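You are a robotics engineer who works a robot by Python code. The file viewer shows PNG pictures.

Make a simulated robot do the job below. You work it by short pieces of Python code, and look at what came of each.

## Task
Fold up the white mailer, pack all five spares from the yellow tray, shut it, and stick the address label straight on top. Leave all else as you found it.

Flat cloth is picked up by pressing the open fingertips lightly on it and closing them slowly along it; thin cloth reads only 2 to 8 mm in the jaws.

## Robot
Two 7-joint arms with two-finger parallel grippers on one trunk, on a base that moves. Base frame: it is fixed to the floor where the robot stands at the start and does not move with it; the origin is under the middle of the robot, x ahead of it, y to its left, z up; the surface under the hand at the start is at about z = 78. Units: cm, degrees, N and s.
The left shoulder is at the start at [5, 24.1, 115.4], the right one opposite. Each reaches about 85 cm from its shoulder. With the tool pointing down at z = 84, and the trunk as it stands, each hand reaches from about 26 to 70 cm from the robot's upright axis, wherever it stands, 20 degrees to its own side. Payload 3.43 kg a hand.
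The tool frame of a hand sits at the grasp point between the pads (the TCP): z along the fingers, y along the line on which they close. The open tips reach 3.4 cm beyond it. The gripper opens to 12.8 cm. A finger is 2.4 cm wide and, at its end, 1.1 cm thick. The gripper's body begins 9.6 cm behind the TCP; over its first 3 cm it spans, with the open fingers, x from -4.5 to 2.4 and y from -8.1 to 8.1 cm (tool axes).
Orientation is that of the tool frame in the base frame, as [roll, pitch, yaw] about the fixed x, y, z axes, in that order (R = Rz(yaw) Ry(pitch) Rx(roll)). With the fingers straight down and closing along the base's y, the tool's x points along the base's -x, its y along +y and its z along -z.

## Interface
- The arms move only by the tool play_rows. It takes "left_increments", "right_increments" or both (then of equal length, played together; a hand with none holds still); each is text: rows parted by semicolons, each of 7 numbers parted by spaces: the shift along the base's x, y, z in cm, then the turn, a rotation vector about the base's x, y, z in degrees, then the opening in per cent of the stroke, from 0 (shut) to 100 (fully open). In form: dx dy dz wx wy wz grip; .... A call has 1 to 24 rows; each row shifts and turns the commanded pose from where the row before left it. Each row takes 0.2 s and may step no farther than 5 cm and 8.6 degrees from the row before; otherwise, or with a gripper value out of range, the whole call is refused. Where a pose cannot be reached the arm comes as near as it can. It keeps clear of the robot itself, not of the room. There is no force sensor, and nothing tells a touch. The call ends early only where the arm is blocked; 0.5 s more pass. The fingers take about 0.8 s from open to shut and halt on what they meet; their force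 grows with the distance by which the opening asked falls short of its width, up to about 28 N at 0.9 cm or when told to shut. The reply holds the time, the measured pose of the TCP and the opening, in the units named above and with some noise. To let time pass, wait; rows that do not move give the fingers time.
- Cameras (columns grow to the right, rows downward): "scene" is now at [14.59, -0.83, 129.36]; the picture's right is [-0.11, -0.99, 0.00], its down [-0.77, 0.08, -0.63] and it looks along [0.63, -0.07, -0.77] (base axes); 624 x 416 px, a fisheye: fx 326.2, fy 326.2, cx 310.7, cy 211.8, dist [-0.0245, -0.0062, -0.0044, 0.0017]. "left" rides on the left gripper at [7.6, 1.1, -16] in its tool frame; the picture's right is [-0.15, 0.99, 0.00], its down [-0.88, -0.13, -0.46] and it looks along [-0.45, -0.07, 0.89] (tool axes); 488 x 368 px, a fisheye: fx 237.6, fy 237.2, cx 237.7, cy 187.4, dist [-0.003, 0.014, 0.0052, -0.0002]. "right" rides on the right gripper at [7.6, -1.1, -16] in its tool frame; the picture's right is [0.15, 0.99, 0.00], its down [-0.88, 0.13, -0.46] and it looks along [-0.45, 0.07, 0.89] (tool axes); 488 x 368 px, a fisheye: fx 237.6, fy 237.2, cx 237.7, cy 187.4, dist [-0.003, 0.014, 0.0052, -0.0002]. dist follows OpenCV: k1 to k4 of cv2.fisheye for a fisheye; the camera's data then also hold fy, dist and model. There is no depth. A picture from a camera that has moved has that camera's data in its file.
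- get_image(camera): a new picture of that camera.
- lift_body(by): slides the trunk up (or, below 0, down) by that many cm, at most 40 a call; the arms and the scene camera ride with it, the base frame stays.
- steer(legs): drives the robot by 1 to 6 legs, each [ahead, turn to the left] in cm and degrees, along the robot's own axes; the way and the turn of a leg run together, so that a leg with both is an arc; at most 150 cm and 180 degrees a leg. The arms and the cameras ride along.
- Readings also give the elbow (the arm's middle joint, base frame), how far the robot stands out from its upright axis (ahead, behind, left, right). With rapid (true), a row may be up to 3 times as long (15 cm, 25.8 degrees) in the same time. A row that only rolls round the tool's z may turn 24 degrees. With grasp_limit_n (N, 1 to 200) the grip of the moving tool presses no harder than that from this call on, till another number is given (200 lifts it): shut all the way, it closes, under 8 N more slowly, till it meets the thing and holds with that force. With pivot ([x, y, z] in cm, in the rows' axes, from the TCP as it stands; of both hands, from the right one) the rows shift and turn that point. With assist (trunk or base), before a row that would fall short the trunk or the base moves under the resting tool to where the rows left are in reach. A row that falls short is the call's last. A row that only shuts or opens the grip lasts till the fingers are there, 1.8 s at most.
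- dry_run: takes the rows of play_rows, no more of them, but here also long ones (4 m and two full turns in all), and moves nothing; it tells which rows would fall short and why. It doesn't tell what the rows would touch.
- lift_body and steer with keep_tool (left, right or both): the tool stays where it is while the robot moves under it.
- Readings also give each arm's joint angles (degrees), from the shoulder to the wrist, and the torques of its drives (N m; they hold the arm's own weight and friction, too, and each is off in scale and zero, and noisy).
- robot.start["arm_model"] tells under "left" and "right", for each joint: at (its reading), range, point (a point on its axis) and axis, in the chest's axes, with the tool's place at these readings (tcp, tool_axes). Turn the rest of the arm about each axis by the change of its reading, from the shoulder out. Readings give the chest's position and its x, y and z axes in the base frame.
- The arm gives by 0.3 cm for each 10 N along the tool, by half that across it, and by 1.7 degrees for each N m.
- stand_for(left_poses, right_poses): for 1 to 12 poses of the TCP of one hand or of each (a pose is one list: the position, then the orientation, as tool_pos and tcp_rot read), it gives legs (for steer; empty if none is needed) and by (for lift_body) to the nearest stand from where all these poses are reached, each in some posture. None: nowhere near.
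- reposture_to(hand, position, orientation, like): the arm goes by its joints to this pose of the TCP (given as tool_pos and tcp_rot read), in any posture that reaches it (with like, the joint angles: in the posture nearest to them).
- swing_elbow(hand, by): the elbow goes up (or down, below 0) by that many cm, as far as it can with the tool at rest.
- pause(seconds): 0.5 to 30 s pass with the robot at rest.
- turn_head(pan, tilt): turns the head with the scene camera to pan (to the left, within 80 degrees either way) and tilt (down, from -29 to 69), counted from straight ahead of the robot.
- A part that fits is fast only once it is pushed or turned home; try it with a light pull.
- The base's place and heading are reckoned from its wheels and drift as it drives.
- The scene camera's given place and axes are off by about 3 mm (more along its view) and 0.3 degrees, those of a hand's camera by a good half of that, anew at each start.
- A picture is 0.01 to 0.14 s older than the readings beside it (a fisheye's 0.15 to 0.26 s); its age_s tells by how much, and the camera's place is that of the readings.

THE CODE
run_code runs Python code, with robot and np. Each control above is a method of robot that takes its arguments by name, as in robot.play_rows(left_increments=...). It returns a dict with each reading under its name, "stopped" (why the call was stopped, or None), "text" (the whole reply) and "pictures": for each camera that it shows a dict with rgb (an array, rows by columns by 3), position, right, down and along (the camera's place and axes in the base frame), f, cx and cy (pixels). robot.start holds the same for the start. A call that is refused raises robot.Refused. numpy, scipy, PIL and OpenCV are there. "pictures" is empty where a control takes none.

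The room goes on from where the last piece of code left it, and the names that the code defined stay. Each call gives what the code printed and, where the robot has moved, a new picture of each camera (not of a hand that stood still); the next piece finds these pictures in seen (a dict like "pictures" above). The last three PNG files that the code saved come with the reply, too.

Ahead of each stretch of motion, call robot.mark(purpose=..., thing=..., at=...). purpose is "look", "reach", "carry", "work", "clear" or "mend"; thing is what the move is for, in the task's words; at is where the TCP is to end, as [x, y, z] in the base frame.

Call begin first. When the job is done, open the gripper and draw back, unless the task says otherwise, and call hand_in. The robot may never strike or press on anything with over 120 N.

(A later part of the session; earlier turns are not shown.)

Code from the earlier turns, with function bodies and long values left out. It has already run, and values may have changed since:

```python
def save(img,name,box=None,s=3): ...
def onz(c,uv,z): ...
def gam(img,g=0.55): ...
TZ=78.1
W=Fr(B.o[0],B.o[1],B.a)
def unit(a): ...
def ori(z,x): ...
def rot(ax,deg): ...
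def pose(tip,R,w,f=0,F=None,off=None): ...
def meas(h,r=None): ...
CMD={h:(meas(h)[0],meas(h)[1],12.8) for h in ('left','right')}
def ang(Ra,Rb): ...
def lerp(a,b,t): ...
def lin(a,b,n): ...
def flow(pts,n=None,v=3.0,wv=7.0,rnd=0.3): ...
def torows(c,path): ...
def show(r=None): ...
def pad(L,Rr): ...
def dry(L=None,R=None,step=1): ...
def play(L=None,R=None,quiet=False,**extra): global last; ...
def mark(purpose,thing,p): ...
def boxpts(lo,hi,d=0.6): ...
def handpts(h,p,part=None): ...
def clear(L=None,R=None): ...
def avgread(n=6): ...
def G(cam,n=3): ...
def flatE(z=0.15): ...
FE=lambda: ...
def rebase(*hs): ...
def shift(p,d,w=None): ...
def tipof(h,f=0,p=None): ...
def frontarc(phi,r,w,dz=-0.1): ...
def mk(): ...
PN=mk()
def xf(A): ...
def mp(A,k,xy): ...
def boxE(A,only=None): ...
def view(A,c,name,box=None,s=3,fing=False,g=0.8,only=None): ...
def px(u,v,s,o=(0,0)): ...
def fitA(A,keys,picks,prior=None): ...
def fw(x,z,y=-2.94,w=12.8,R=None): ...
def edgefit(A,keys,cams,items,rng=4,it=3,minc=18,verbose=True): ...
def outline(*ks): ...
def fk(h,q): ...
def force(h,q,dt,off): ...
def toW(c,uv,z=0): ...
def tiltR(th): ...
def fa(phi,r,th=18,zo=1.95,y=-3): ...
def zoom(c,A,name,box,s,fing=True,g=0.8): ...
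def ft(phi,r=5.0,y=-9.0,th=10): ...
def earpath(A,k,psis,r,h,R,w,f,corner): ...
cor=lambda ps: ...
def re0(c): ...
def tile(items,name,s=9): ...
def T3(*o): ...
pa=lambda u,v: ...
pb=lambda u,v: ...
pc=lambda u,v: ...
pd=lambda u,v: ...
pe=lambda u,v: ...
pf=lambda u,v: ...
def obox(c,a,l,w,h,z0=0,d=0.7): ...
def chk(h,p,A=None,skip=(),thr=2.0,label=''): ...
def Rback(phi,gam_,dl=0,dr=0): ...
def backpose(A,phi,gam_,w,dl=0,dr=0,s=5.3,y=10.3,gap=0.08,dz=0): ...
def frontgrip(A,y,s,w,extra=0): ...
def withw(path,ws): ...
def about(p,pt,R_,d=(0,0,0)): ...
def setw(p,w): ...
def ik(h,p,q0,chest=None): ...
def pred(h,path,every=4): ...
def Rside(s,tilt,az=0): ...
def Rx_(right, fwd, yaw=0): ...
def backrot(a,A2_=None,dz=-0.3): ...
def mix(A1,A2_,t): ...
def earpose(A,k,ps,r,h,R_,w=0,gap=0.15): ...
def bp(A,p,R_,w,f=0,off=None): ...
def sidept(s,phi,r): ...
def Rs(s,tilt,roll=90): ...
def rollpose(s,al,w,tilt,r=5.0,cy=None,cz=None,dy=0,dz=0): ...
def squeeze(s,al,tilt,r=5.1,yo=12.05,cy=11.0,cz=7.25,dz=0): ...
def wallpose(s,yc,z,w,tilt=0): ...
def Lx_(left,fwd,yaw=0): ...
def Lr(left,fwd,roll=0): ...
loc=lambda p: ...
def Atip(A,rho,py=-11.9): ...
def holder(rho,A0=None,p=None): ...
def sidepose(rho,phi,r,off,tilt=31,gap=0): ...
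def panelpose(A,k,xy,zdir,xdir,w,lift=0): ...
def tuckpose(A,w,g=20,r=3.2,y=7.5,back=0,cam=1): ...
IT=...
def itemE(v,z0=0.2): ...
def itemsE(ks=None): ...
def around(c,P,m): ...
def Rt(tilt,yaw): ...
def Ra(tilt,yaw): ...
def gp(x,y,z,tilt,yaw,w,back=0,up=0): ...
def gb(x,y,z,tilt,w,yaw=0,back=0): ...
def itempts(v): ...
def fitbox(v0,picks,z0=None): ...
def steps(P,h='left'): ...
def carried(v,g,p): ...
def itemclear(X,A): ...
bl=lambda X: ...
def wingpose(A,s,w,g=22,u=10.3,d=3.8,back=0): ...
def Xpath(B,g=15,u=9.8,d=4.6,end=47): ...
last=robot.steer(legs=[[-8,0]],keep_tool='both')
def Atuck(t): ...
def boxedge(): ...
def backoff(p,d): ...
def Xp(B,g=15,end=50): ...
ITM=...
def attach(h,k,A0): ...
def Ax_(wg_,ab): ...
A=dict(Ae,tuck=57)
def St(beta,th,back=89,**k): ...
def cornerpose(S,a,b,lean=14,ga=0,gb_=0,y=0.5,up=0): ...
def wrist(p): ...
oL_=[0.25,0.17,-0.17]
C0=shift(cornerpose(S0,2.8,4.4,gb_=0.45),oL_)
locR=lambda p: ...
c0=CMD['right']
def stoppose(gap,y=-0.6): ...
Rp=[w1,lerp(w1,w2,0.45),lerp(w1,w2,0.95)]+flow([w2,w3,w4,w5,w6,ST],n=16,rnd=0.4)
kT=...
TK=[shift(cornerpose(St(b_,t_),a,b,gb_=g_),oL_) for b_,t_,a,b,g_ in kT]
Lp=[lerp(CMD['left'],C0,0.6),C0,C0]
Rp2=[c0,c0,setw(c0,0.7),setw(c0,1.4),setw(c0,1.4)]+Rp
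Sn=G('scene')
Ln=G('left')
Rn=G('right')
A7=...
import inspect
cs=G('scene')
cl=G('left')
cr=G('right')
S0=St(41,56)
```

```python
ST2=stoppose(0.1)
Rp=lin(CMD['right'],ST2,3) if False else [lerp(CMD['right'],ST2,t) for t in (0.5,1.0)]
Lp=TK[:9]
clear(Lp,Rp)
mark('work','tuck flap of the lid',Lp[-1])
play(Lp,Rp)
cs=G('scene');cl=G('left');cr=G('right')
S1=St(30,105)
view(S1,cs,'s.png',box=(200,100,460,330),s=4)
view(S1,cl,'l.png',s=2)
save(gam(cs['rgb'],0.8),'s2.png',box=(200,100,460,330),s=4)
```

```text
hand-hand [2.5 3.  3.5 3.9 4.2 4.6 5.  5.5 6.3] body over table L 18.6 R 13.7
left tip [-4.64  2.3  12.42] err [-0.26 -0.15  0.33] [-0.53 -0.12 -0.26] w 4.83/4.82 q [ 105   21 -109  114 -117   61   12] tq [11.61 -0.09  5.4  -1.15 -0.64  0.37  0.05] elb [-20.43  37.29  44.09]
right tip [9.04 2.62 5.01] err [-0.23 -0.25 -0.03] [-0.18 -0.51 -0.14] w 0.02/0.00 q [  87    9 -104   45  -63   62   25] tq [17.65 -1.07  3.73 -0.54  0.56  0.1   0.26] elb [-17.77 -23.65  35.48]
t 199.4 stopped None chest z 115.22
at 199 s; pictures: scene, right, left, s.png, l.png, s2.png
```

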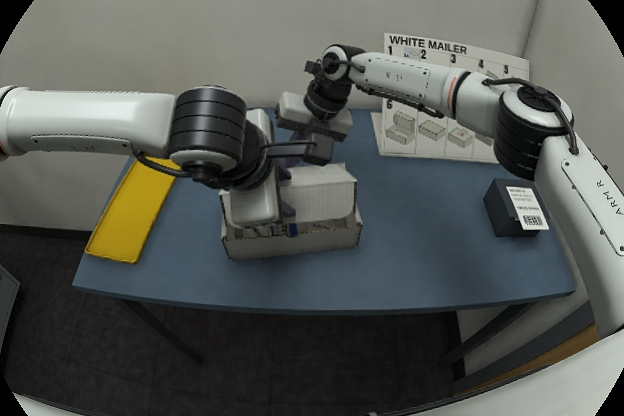

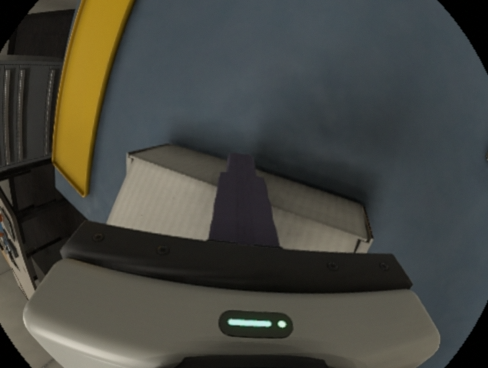

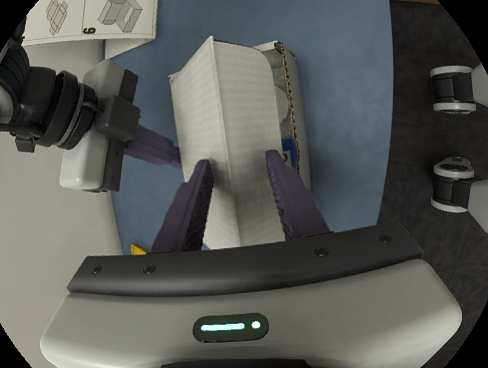

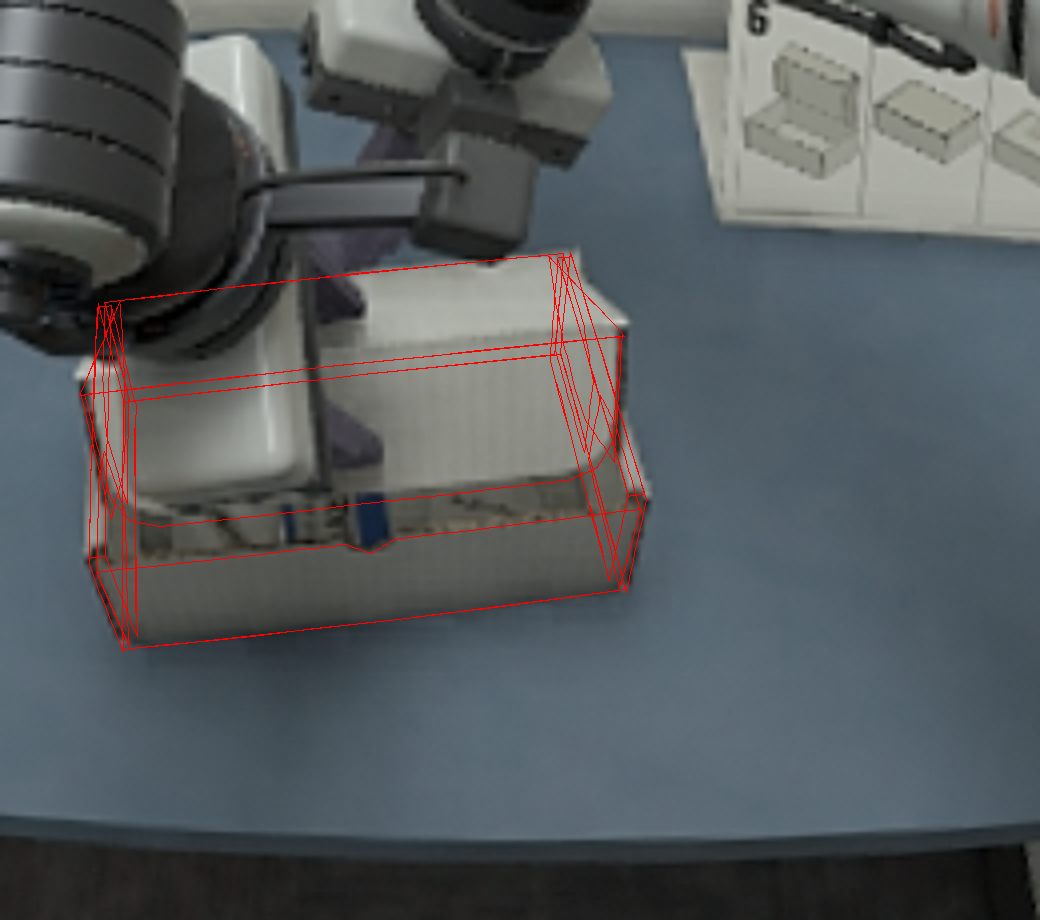

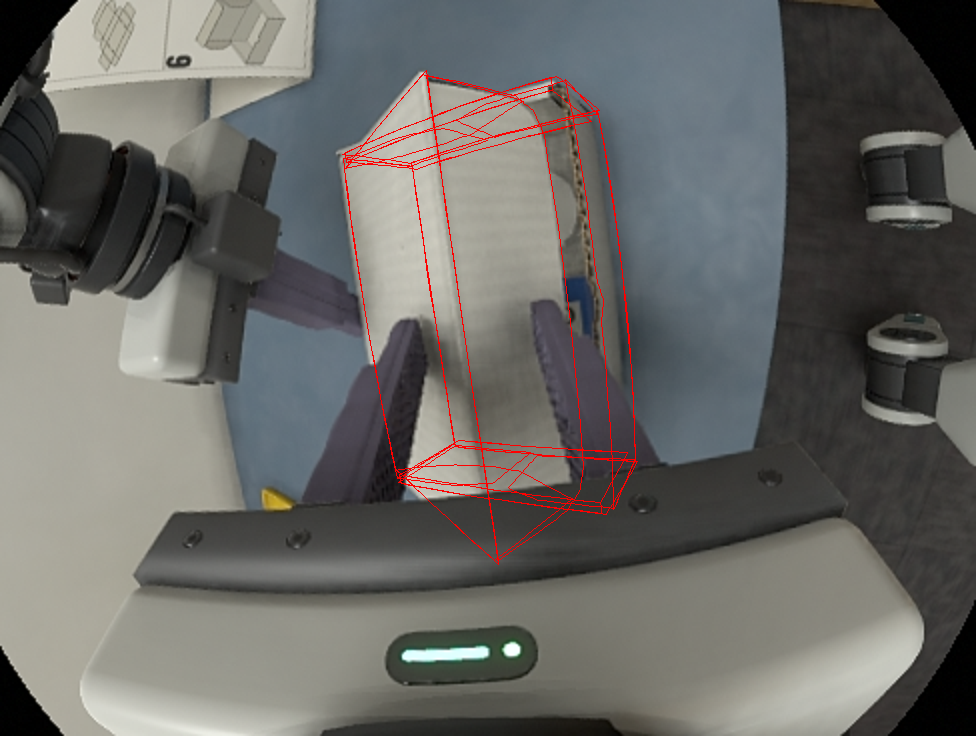

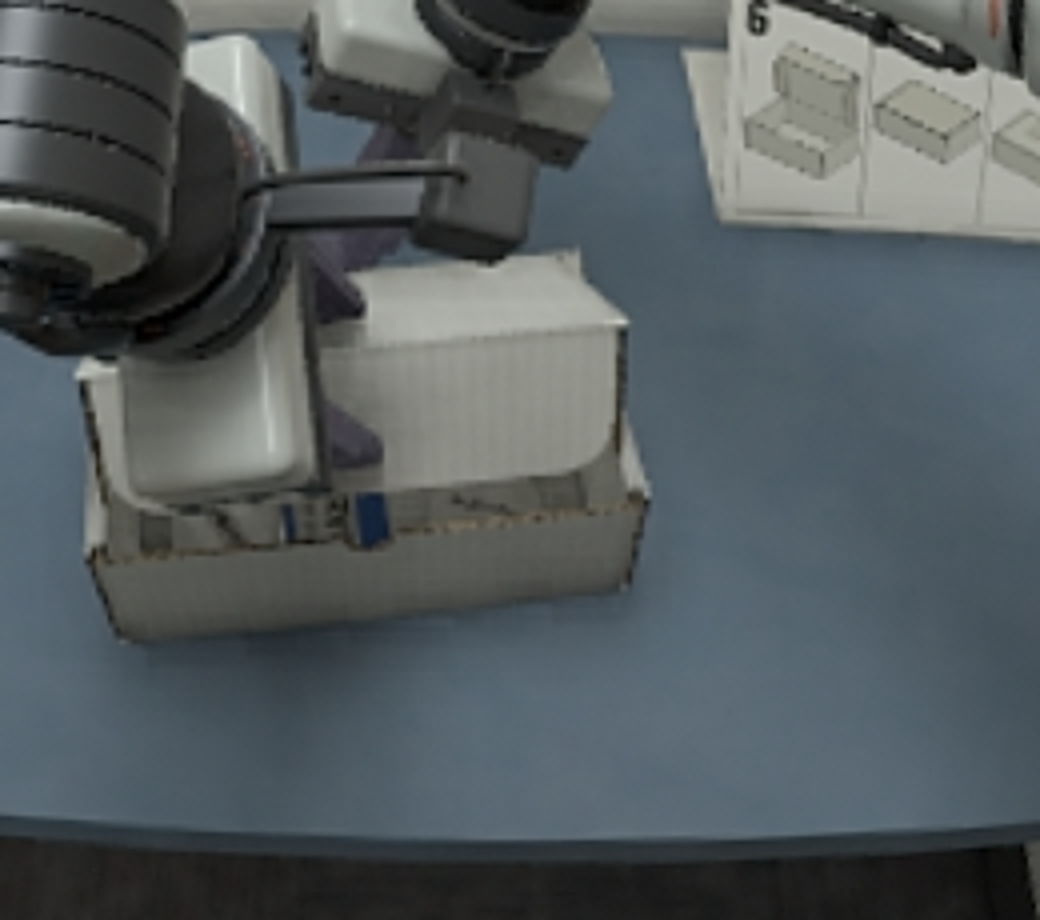

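```python
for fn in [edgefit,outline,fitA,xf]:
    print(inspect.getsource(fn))
save(gam(cl['rgb'],0.8),'l2.png',box=(150,20,340,260),s=5)
for k in ['tuck','lid','front','wingR']:
    print(k, np.round(np.array(PN[k][-1] if isinstance(PN,dict) else 0),2) if False else '')
print(type(PN), PN['tuck'] if isinstance(PN,dict) else PN)
```

```text
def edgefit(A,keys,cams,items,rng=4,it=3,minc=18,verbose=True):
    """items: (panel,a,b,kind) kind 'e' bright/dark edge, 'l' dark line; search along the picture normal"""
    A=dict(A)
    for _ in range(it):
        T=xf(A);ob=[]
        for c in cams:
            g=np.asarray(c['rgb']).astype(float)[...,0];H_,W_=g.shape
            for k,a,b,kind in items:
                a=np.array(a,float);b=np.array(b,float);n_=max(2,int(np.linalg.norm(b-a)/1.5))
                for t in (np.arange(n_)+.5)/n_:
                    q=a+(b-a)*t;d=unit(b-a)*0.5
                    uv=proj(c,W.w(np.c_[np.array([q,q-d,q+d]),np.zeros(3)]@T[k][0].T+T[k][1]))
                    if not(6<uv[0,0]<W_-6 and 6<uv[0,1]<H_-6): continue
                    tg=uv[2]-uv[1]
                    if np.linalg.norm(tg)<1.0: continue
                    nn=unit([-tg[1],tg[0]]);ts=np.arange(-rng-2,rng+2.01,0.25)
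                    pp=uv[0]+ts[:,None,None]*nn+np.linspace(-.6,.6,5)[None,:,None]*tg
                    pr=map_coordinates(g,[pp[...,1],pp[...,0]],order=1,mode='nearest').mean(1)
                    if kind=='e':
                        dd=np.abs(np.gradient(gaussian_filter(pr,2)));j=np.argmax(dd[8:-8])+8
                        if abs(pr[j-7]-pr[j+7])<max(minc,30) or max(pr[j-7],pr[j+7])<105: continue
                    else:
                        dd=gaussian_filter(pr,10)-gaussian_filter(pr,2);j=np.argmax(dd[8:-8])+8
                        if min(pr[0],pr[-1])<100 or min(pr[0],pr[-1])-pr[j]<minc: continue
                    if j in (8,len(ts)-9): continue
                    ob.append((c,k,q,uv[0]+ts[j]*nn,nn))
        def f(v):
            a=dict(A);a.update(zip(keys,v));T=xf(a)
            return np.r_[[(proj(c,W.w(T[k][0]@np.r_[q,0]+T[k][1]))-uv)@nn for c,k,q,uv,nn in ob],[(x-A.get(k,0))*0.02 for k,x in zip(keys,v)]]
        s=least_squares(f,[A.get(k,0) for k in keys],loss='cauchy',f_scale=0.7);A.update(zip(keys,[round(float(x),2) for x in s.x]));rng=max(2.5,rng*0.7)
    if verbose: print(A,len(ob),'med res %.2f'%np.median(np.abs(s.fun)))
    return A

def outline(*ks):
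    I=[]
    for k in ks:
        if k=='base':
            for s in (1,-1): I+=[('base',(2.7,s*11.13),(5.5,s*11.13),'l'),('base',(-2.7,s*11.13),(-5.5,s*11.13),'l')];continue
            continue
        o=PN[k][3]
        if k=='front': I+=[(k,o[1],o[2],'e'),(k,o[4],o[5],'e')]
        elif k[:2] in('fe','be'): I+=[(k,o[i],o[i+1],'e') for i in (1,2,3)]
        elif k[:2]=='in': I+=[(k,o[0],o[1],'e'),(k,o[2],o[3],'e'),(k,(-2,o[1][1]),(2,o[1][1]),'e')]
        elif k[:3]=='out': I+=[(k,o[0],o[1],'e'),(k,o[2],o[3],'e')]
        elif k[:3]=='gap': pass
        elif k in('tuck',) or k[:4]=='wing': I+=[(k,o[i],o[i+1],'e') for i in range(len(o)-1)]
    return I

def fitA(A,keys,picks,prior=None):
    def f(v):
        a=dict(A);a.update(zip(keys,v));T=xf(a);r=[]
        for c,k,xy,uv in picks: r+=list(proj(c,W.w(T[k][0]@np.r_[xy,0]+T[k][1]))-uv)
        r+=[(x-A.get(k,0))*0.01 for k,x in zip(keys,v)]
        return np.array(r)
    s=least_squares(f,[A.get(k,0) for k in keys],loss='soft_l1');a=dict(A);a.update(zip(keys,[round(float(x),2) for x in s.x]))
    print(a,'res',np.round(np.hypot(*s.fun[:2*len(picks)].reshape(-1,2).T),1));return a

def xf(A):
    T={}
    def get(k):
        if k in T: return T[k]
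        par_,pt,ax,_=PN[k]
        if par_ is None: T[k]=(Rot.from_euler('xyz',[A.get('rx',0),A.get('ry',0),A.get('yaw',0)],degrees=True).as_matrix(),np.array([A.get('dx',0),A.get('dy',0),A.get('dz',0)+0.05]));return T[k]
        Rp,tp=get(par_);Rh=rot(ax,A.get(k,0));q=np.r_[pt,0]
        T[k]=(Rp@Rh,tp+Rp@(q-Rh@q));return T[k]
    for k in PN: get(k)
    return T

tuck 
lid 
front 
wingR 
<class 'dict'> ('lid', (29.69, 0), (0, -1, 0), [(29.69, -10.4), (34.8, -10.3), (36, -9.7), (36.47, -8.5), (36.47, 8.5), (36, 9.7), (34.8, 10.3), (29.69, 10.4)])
at 199 s; pictures: l2.png
```

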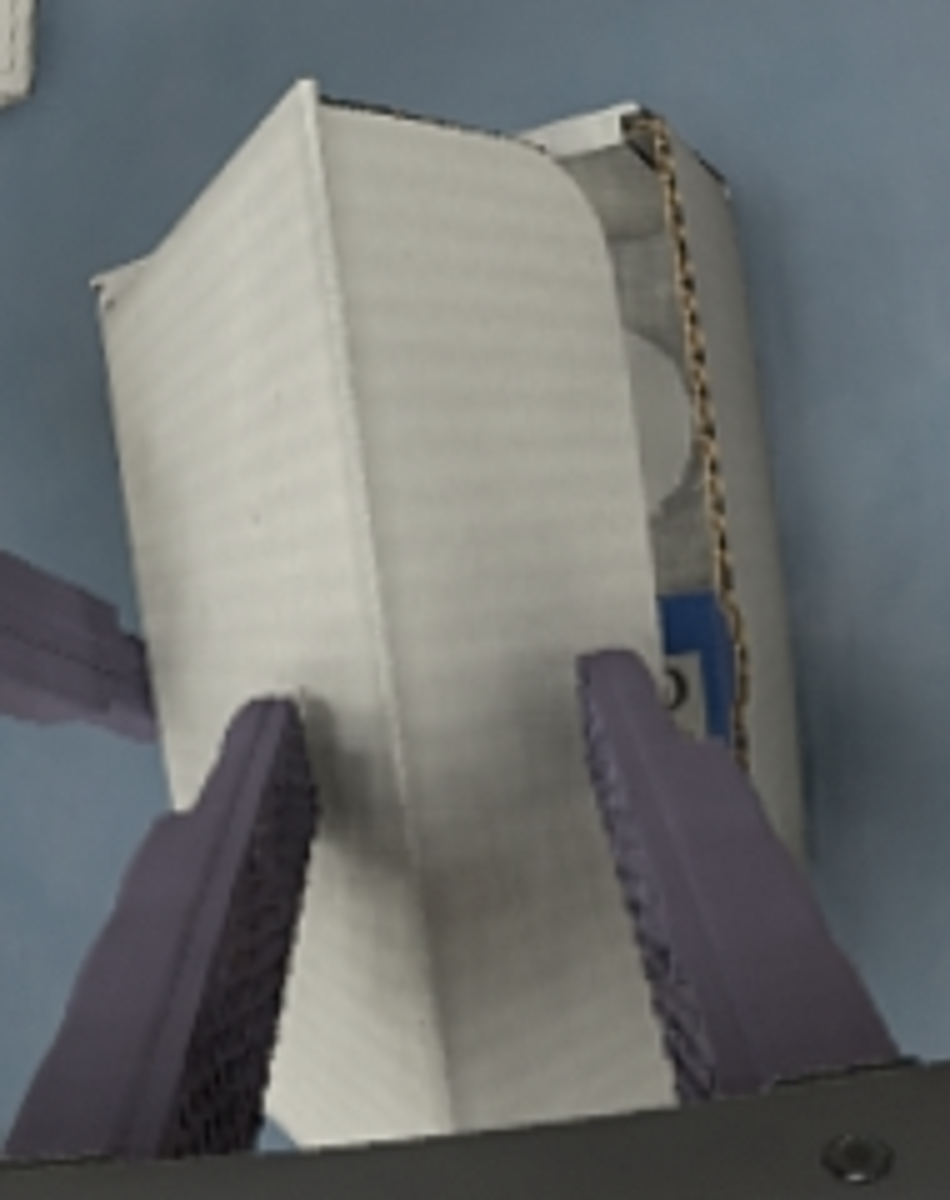

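```python
def pk(u,v,box,s): return np.array([box[0]+u/s-0.5,box[1]+v/s-0.5])
bl=(150,20);bs=(200,100)
print('cam',W.l(cl['position']))
print(PN['front'],PN['lid'],PN['wingR'],PN['inR'],PN['spR'],PN['outR'],sep='\n')
picks=[(cl,'lid',(29.69,-10.6),pk(305,82,bl,5)),
 (cl,'front',(-14.86,-11.13),pk(655,118,bl,5)),
 (cl,'front',(-7.61,-11.13),pk(728,192,bl,5)),
 (cs,'lid',(29.69,-10.6),pk(628,322,bs,4)),
 (cs,'lid',(29.69,10.6),pk(78,372,bs,4)),
 (cs,'front',(-14.86,11.13),pk(96,562,bs,4)),
 (cs,'front',(-14.86,-11.13),pk(642,503,bs,4)),
 (cs,'front',(-7.61,11.13),pk(128,642,bs,4)),
 (cs,'front',(-7.61,-11.13),pk(624,590,bs,4)),
]
S2=fitA(S1,['dx','dy','yaw','lid','front'],picks)
S2=edgefit(S2,['tuck'],[cl,cs],outline('tuck'))
for y in (-8,0,8):
    print(y,np.round(mp(S2,'tuck',(36.47,y)),2),np.round(mp(S2,'front',(-14.86,y)),2))
for uv,z in [((620,330),8.4),((660,590),8.4),((692,340),7.3),((720,590),7.3)]:
    print(uv,np.round(W.l(onz(cl,pk(*uv,bl,5),TZ+z)),2))
view(S2,cs,'s.png',box=(200,100,460,330),s=4)
view(S2,cl,'l.png',box=(150,20,340,260),s=5)
```

```text
cam [-15.53  -0.75  29.62]
('base', (-7.61, 0), (0, 1, 0), [(-7.61, -11.42), (-14.87, -11.42), (-14.87, -1), (-13.9, 0), (-14.87, 1), (-14.87, 11.42), (-7.61, 11.42)])
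('back', (14.84, 0), (0, -1, 0), [(14.84, -10.61), (29.69, -10.61), (29.69, 10.61), (14.84, 10.61)])
('lid', (0, -10.61), (-1, 0, 0), [(15.2, -10.61), (15.9, -12.4), (17.3, -14.3), (19.4, -16.1), (21.5, -17.02), (26.9, -17.02), (29.3, -10.61)])
('spR', (0, -19.7), (-1, 0, 0), [(-7.4, -19.7), (-7.1, -26.79), (7.1, -26.79), (7.4, -19.7)])
('outR', (0, -19.0), (-1, 0, 0), [(-7.45, -19.0), (-7.45, -19.7), (7.45, -19.7), (7.45, -19.0)])
('base', (0, -11.75), (-1, 0, 0), [(-7.75, -11.75), (-7.75, -19.0), (7.75, -19.0), (7.75, -11.75)])
{'dx': 0.14, 'yaw': 1.6, 'dy': 1.92, 'dz': 0, 'front': 85.87, 'ry': 0, 'feL': 90, 'feR': 90, 'back': 89, 'rx': 0, 'lid': 60.24, 'beL': 90, 'beR': 90, 'outR': 90, 'spR': 90, 'inR': 90, 'outL': 90, 'spL': 90, 'inL': 90, 'tuck': 105, 'wingL': 89, 'wingR': 89} res [2.3 0.4 3.2 1.7 2.5 1.9 2.3 2.2 3. ]
{'dx': 0.14, 'yaw': 1.6, 'dy': 1.92, 'dz': 0, 'front': 85.87, 'ry': 0, 'feL': 90, 'feR': 90, 'back': 89, 'rx': 0, 'lid': 60.24, 'beL': 90, 'beR': 90, 'outR': 90, 'spR': 90, 'inR': 90, 'outL': 90, 'spL': 90, 'inL': 90, 'tuck': 104.34, 'wingL': 89, 'wingR': 89} 28 med res 0.55
-8 [-6.58 -6.27  8.37] [-7.77 -6.3   7.28]
0 [-6.8   1.73  8.37] [-7.99  1.69  7.28]
8 [-7.02  9.72  8.37] [-8.21  9.69  7.28]
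(620, 330) [-6.8  -4.85  8.4 ]
(660, 590) [-7.07  0.23  8.4 ]
(692, 340) [-7.84 -4.64  7.3 ]
(720, 590) [-7.9   0.35  7.3 ]
at 199 s; pictures: s.png, l.png
```

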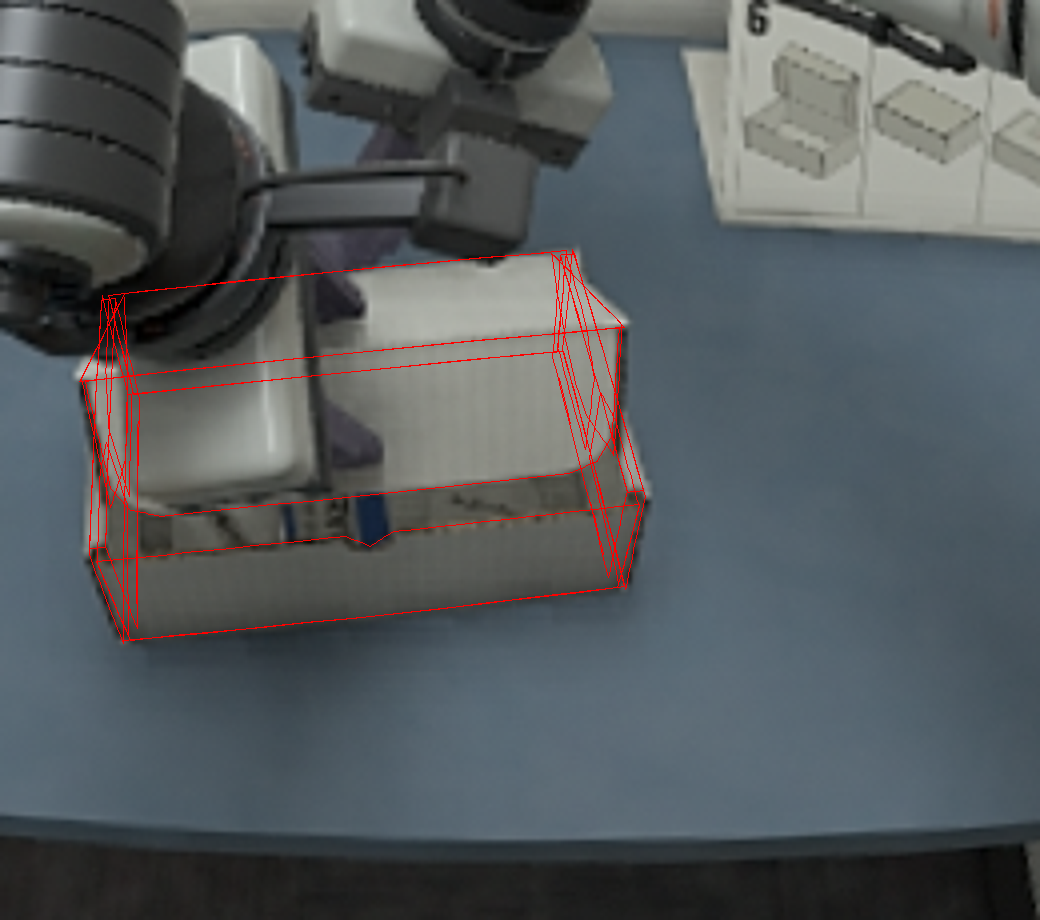

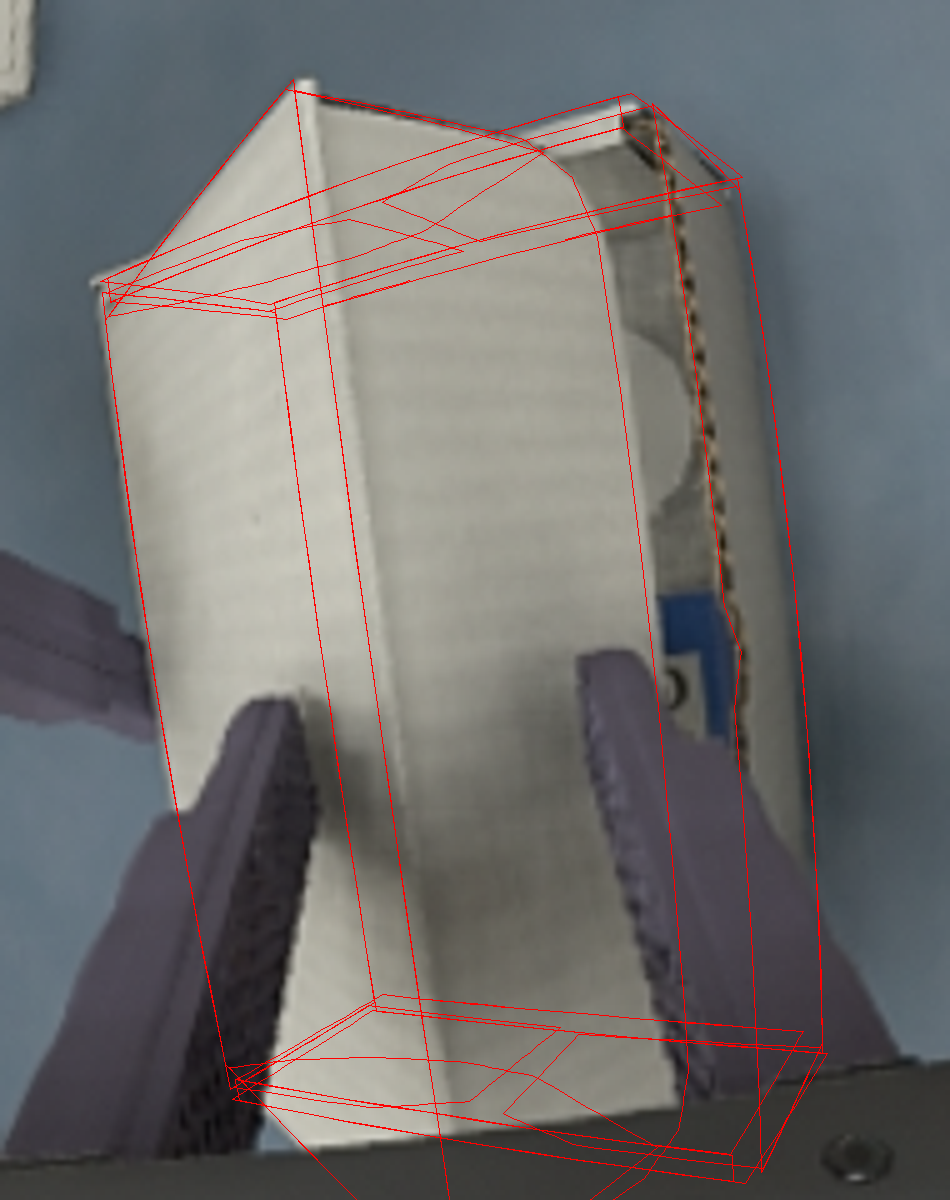

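```python
A.update(dx=0.12,dy=1.95,yaw=1.8,front=85.9)
def lidpose(beta,a,w,pitch,lean=14,y=0.5,dz=0):
    S=St(beta,90);T=xf(S);Rb=T['base'][0]
    Pa=mp(S,'lid',(29.69-a,y))-T['lid'][0][:,2]*0.17
    yt=Rb@np.array([-np.cos(np.radians(pitch)),0,-np.sin(np.radians(pitch))]);ey=Rb[:,1]
    z=np.cross(yt,ey);z=z if z[2]<0 else -z
    z2=unit(z*np.cos(np.radians(lean))-ey*np.sin(np.radians(lean)));R_=np.stack([np.cross(yt,z2),yt,z2],1)
    return pose(Pa-z*1.2*np.sin(np.radians(lean))+[0,0,dz],R_,w,-1)
def offL(p,o=oL_): return (p[0]+W.R@np.array(o),p[1],p[2])
K1=[offL(cornerpose(St(b,th),a_,b_)) for b,th,a_,b_,g in kT[9:]]
for p in [CMD['left']]+K1:
    Rl=W.R.T@p[1];print(np.round(tipof('left',-1,p),2),np.round(tipof('left',1,p),2),'pitch',np.degrees(np.arcsin(-Rl[2,1])).round(1),round(p[2],2))
K2=[offL(lidpose(*k)) for k in [(19,3.3,5.0,26),(17.5,3.3,5.2,19),(16,3.3,5.5,12),(14,3.3,5.8,5),(12,3.3,6,0)]]
for p in K2:
    Rl=W.R.T@p[1];print(np.round(tipof('left',-1,p),2),np.round(tipof('left',1,p),2),'pitch',np.degrees(np.arcsin(-Rl[2,1])).round(1),round(p[2],2))
steps(K1+K2);clear(K1+K2,None);dry(K1+K2)
for p,b in zip(K1+K2,[26.5,23,20.5,19,17.5,16,14,12]):
    chk('left',p,St(b,95),skip=('lid','tuck'),label=str(b))
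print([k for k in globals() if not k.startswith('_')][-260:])
```

```text
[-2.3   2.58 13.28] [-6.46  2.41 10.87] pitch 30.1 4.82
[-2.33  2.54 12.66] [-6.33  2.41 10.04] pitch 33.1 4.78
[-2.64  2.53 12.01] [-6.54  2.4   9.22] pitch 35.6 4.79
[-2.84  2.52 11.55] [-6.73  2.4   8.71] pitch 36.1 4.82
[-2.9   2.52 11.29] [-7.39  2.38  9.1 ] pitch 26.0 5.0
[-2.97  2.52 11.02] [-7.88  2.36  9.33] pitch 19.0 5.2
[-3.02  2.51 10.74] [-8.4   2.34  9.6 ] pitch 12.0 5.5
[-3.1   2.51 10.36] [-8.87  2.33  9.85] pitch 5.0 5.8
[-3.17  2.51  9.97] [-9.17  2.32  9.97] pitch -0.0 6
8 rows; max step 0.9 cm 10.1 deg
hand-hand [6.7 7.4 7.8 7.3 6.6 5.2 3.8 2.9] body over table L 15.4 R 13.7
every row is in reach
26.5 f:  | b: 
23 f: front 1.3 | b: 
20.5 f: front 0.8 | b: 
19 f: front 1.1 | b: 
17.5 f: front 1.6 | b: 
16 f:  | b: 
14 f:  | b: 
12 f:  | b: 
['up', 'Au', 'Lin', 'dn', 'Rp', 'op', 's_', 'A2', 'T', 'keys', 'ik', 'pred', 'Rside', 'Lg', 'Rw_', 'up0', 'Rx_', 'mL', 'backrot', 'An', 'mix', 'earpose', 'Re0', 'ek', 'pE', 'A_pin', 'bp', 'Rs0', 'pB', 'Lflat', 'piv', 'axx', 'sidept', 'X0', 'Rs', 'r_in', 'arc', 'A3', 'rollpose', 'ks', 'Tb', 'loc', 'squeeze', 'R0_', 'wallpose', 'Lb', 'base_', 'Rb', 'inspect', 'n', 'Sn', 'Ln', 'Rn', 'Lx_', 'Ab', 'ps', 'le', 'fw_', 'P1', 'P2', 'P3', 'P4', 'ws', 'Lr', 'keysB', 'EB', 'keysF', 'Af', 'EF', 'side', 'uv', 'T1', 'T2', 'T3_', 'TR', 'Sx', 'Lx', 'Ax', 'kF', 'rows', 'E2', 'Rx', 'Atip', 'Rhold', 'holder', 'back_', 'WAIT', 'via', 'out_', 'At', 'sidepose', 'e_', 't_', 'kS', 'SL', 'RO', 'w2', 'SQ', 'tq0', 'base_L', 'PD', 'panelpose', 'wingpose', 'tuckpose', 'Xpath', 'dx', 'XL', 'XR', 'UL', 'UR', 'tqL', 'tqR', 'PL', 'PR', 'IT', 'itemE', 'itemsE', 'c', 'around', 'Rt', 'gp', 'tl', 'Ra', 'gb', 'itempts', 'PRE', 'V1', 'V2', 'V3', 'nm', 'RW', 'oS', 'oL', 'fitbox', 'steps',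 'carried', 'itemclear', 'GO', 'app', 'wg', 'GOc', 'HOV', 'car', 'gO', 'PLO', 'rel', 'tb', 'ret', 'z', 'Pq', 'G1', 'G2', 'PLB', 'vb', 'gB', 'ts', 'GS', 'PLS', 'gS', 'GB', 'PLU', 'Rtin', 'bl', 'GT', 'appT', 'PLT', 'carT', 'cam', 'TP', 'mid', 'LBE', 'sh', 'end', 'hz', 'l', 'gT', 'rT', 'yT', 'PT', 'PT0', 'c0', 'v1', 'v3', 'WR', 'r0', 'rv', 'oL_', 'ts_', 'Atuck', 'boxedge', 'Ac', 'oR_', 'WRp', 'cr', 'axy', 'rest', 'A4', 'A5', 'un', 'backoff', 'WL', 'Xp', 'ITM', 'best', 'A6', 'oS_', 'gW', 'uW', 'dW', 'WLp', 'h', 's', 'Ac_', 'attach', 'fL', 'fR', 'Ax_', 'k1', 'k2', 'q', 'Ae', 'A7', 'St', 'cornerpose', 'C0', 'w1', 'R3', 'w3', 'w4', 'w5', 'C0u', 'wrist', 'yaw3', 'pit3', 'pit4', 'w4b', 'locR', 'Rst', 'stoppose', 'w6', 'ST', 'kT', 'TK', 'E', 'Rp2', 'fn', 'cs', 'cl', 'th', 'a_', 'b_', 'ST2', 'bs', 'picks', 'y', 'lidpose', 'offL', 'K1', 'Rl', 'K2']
at 199 s; pictures: scene
```

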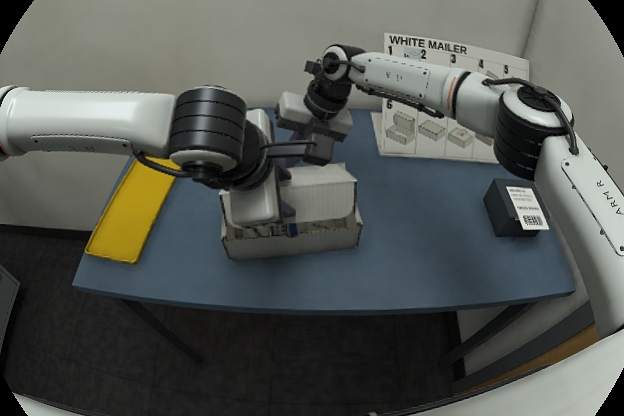

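```python
print(type(ITM)); 
try:
    if isinstance(ITM,dict):
        for k,v in ITM.items(): print(k,v)
    else: print(np.shape(ITM), ITM if np.size(ITM)<200 else (np.min(ITM,0),np.max(ITM,0)))
except Exception as e: print(e)
print(IT)
K2=[offL(lidpose(*k)) for k in [(19,3.3,5.0,30),(17.5,3.3,5.3,23),(16,3.3,5.7,16.5),(14,3.3,6.1,11),(12,3.3,6.4,8)]]
K3=[offL(lidpose(b,3.3,6.4,8)) for b in (10,8,6,4,2,0)]
steps(K1+K2+K3);clear(K1+K2+K3,None)
for p,b in zip(K1+K2+K3,[26.5,23,20.5,19,17.5,16,14,12,10,8,6,4,2,0]):
    chk('left',p,St(b,95),skip=('lid','tuck'),label=str(b))
    print('   ',np.round(tipof('left',-1,p),2),np.round(tipof('left',1,p),2),'edge z %.1f'%(7.28+14.85*np.sin(np.radians(b))-6.78))
```

```text
<class 'list'>
setting an array element with a sequence. The requested array has an inhomogeneous shape after 2 dimensions. The detected shape was (24, 4) + inhomogeneous part.
{'orange': [np.float64(3.3203689463832773), np.float64(-3.472540819502229), 2.7, 4.08, 5.5, 2.25], 'brown': [np.float64(2.830209843347937), np.float64(5.96487111670738), 2.7, 4.0, 8.75, 2.05], 'blue': [np.float64(-3.6531541630038045), np.float64(3.309971653235608), 2.7, 6.8, 4.7, 3.0], 'spool': [np.float64(-3.878802268619528), np.float64(-3.658104331742744), 5.35, 2.3], 'tin': [np.float64(-3.8594172900424653), np.float64(8.806330040606671), 5.25, 2.1]}
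14 rows; max step 0.9 cm 7.0 deg
hand-hand [6.7 7.4 7.8 7.6 7.4 6.3 5.3 4.8 4.9 4.9 5.  5.  5.  5. ] body over table L 15.4 R 13.7
26.5 f:  | b: 
    [-2.33  2.54 12.66] [-6.33  2.41 10.04] edge z 7.1
23 f: front 1.3 | b: 
    [-2.64  2.53 12.01] [-6.54  2.4   9.22] edge z 6.3
20.5 f: front 0.8 | b: 
    [-2.84  2.52 11.55] [-6.73  2.4   8.71] edge z 5.7
19 f: front 0.7 | b: 
    [-2.92  2.52 11.28] [-7.25  2.38  8.78] edge z 5.3
17.5 f: front 1.2 | b: 
    [-2.99  2.51 11.01] [-7.86  2.36  8.94] edge z 5.0
16 f: front 1.6 | b: 
    [-3.05  2.51 10.73] [-8.51  2.34  9.12] edge z 4.6
14 f: front 1.9 | b: 
    [-3.13  2.51 10.35] [-9.11  2.32  9.19] edge z 4.1
12 f:  | b: 
    [-3.21  2.51  9.96] [-9.55  2.31  9.07] edge z 3.6
10 f: front 1.9 | b: 
    [-3.29  2.51  9.57] [-9.63  2.31  8.68] edge z 3.1
8 f: front 1.8 | b: 
    [-3.36  2.5   9.17] [-9.7   2.3   8.28] edge z 2.6
6 f: front 1.7 | b: 
    [-3.42  2.5   8.77] [-9.75  2.3   7.88] edge z 2.1
4 f: front 1.7 | b: 
    [-3.46  2.5   8.37] [-9.79  2.3   7.48] edge z 1.5
2 f: front 1.8 | b: 
    [-3.49  2.5   7.97] [-9.82  2.3   7.08] edge z 1.0
0 f: front 1.8 | b: 
    [-3.5   2.5   7.57] [-9.83  2.3   6.68] edge z 0.5
at 199 s; pictures: none, as the robot has not moved
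```

```python
Lp=K1+K2
mark('work','lid of the mailer',Lp[-1])
play(Lp,None)
tq12=np.array(last['left_joint torques'])
cs=G('scene');cl=G('left')
S1=St(13,92)
view(S1,cs,'s.png',box=(200,100,460,330),s=4)
save(gam(cl['rgb'],0.8),'l.png',s=2)
save(gam(cs['rgb'],0.8),'s2.png',box=(200,100,460,330),s=4)
```

```text
left tip [-6.41  2.17  9.91] err [-0.07 -0.22  0.37] [-0.44 -0.73  0.35] w 6.44/6.40 q [ 100   21 -106   99  -88   61  -11] tq [12.62 -1.97  5.69  0.38  0.37 -0.12  0.  ] elb [-19.91  36.79  42.12]
right tip [8.99 2.65 4.99] err [-0.26 -0.22 -0.05] [-0.18 -0.41 -0.04] w 0.02/0.00 q [  87    9 -104   45  -63   62   25] tq [17.44 -0.69  3.59 -2.17  0.39 -0.34  0.15] elb [-17.65 -23.85  35.5 ]
t 201.3 stopped None chest z 115.41
at 201 s; pictures: scene, left, s.png, l.png, s2.png
```

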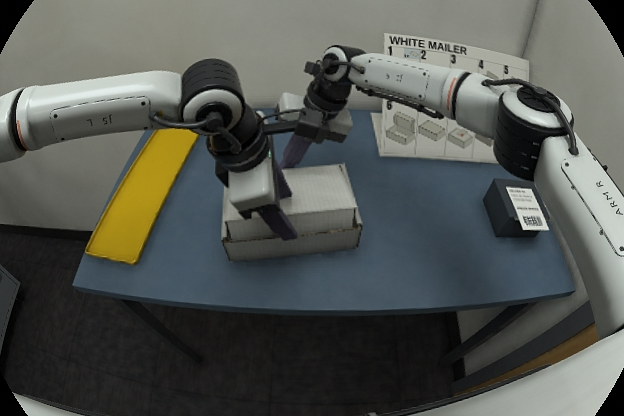

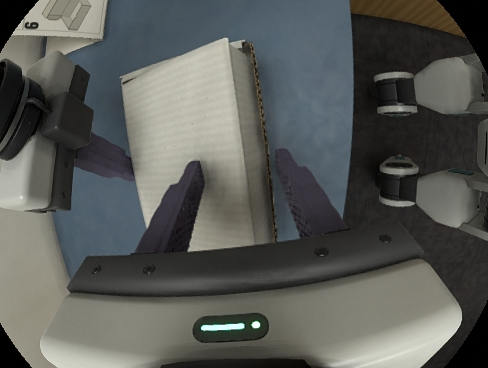

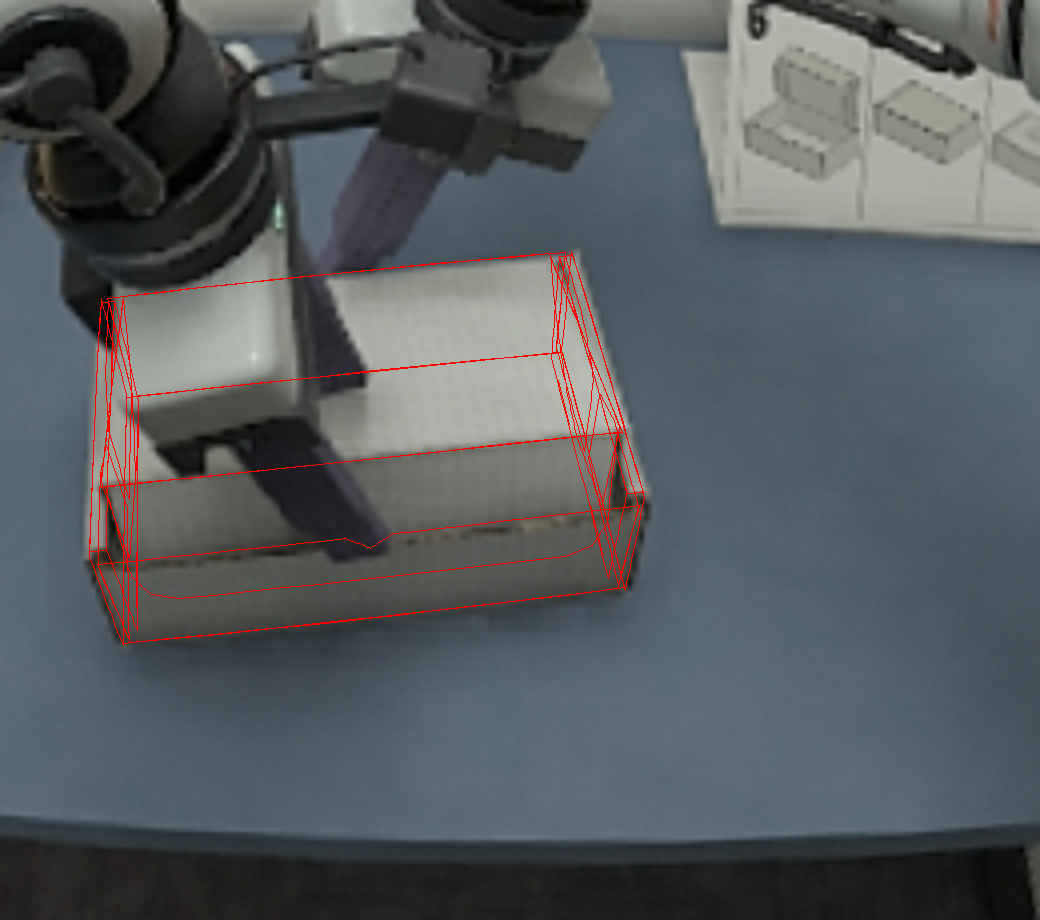

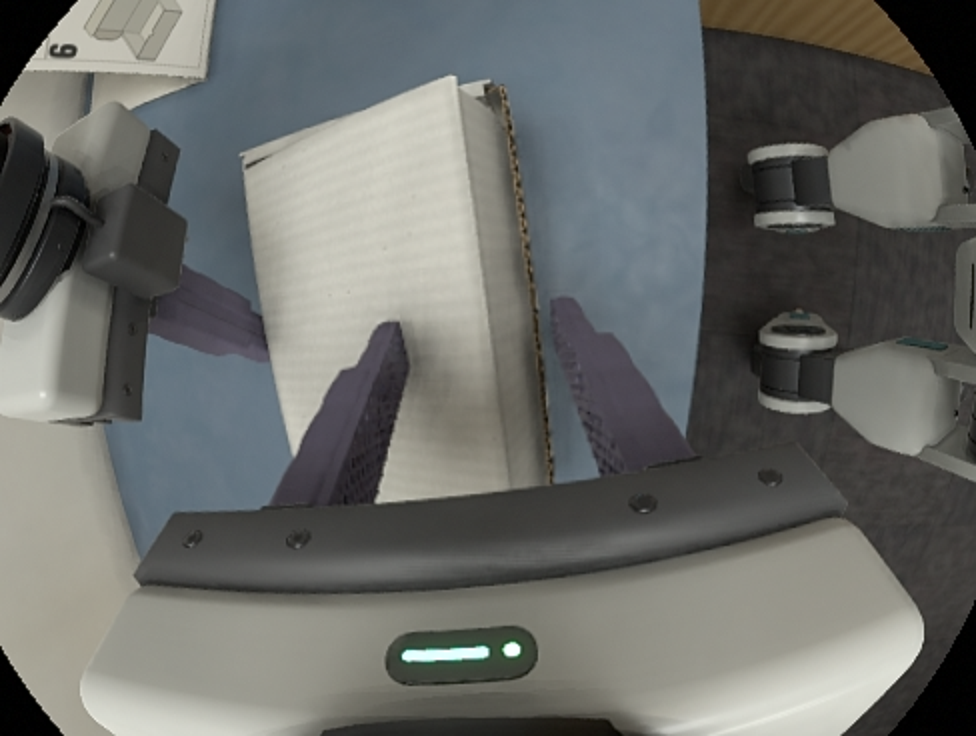

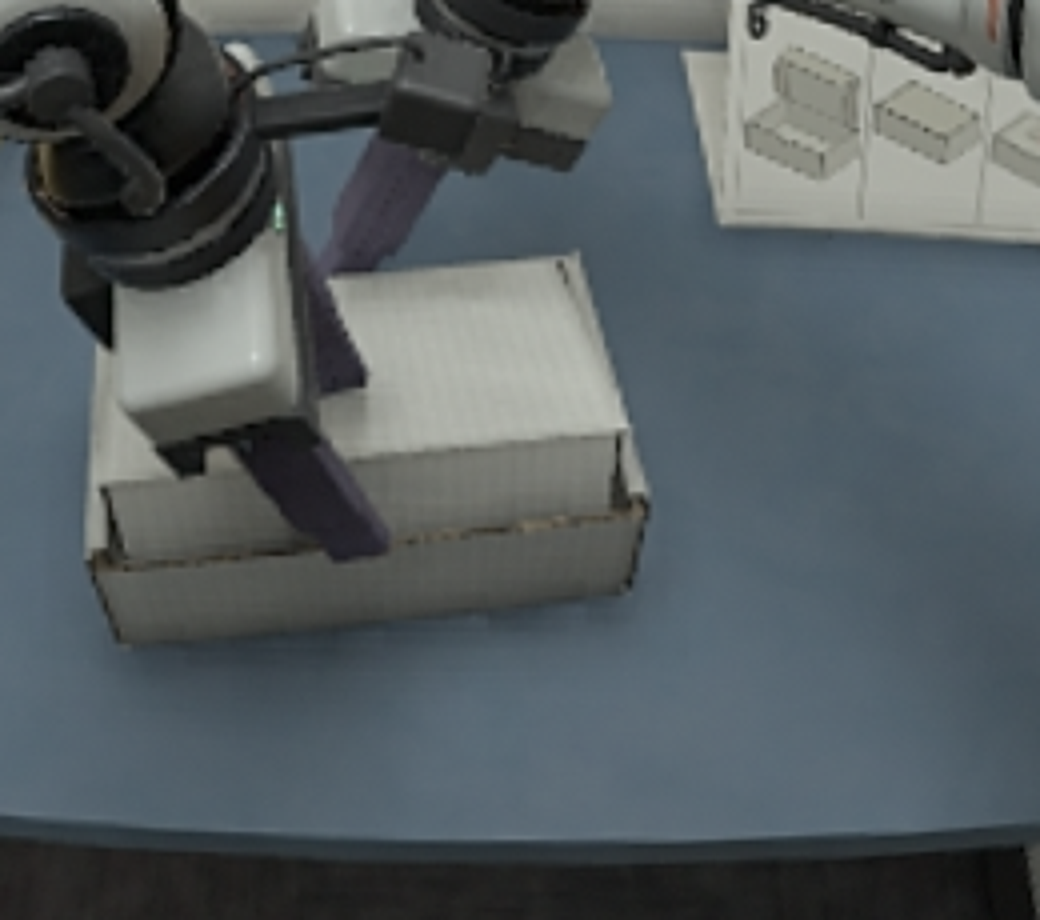

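```python
mark('work','lid of the mailer',K3[-1])
def ez(h): return (W.R.T@(meas(h)[0]-CMD[h][0]))[2]
def FF(h,tq0,off): 
    F,res=force(h,np.array(last[h+'_joint angles']),np.array(last[h+'_joint torques'])-tq0,off);return np.round(W.R.T@F if False else F,1)
play(K3[:4],None);print('F',FF('left',tq12,[0,-3.2,3.4]))
if ez('left')<0.7:
    play(K3[4:]+[shift(K3[-1],[0,0,-0.25])],None);print('F',FF('left',tq12,[0,-3.2,3.4]))
print(np.round(tipof('left',-1),2))
cs=G('scene');cl=G('left');cr=G('right')
save(gam(cl['rgb'],0.8),'l.png',s=2)
save(gam(cr['rgb'],0.8),'r.png',s=2)
save(gam(cs['rgb'],0.8),'s2.png',box=(200,100,460,330),s=4)
```

```text
left tip [-6.83  2.18  8.39] err [-0.25 -0.2   0.46] [-0.34 -0.73  0.15] w 6.43/6.40 q [ 100   20 -107  100  -90   59  -10] tq [11.88 -1.36  6.19  0.34  0.33  0.2  -0.04] elb [-19.27  36.69  41.77]
right tip [9.02 2.62 4.99] err [-0.24 -0.25 -0.05] [-0.18 -0.51 -0.14] w 0.02/0.00 q [  87    9 -104   45  -63   62   25] tq [17.84 -1.26  3.88 -1.27  0.41 -0.38  0.19] elb [-17.65 -23.85  35.5 ]
t 202.6 stopped None chest z 115.56
F [-0.2  1.1  0. ]
left tip [-6.86  2.16  7.17] err [-0.23 -0.22  0.29] [-0.34 -0.44  0.28] w 6.39/6.40 q [  98   20 -108   99  -91   58  -10] tq [13.36 -0.89  5.66 -0.58 -0.23 -0.1  -0.05] elb [-19.46  36.35  40.98]
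right tip [9.   2.64 5.02] err [-0.27 -0.23 -0.02] [-0.18 -0.51 -0.14] w 0.02/0.00 q [  87    9 -104   45  -63   62   25] tq [17.4  -0.9   3.45 -1.86  0.4  -0.4   0.17] elb [-17.65 -23.85  35.5 ]
t 203.4 stopped None chest z 115.56
F [2.5 0.5 0.1]
[-3.7   2.28  7.64]
at 203 s; pictures: scene, left, l.png, r.png, s2.png
```

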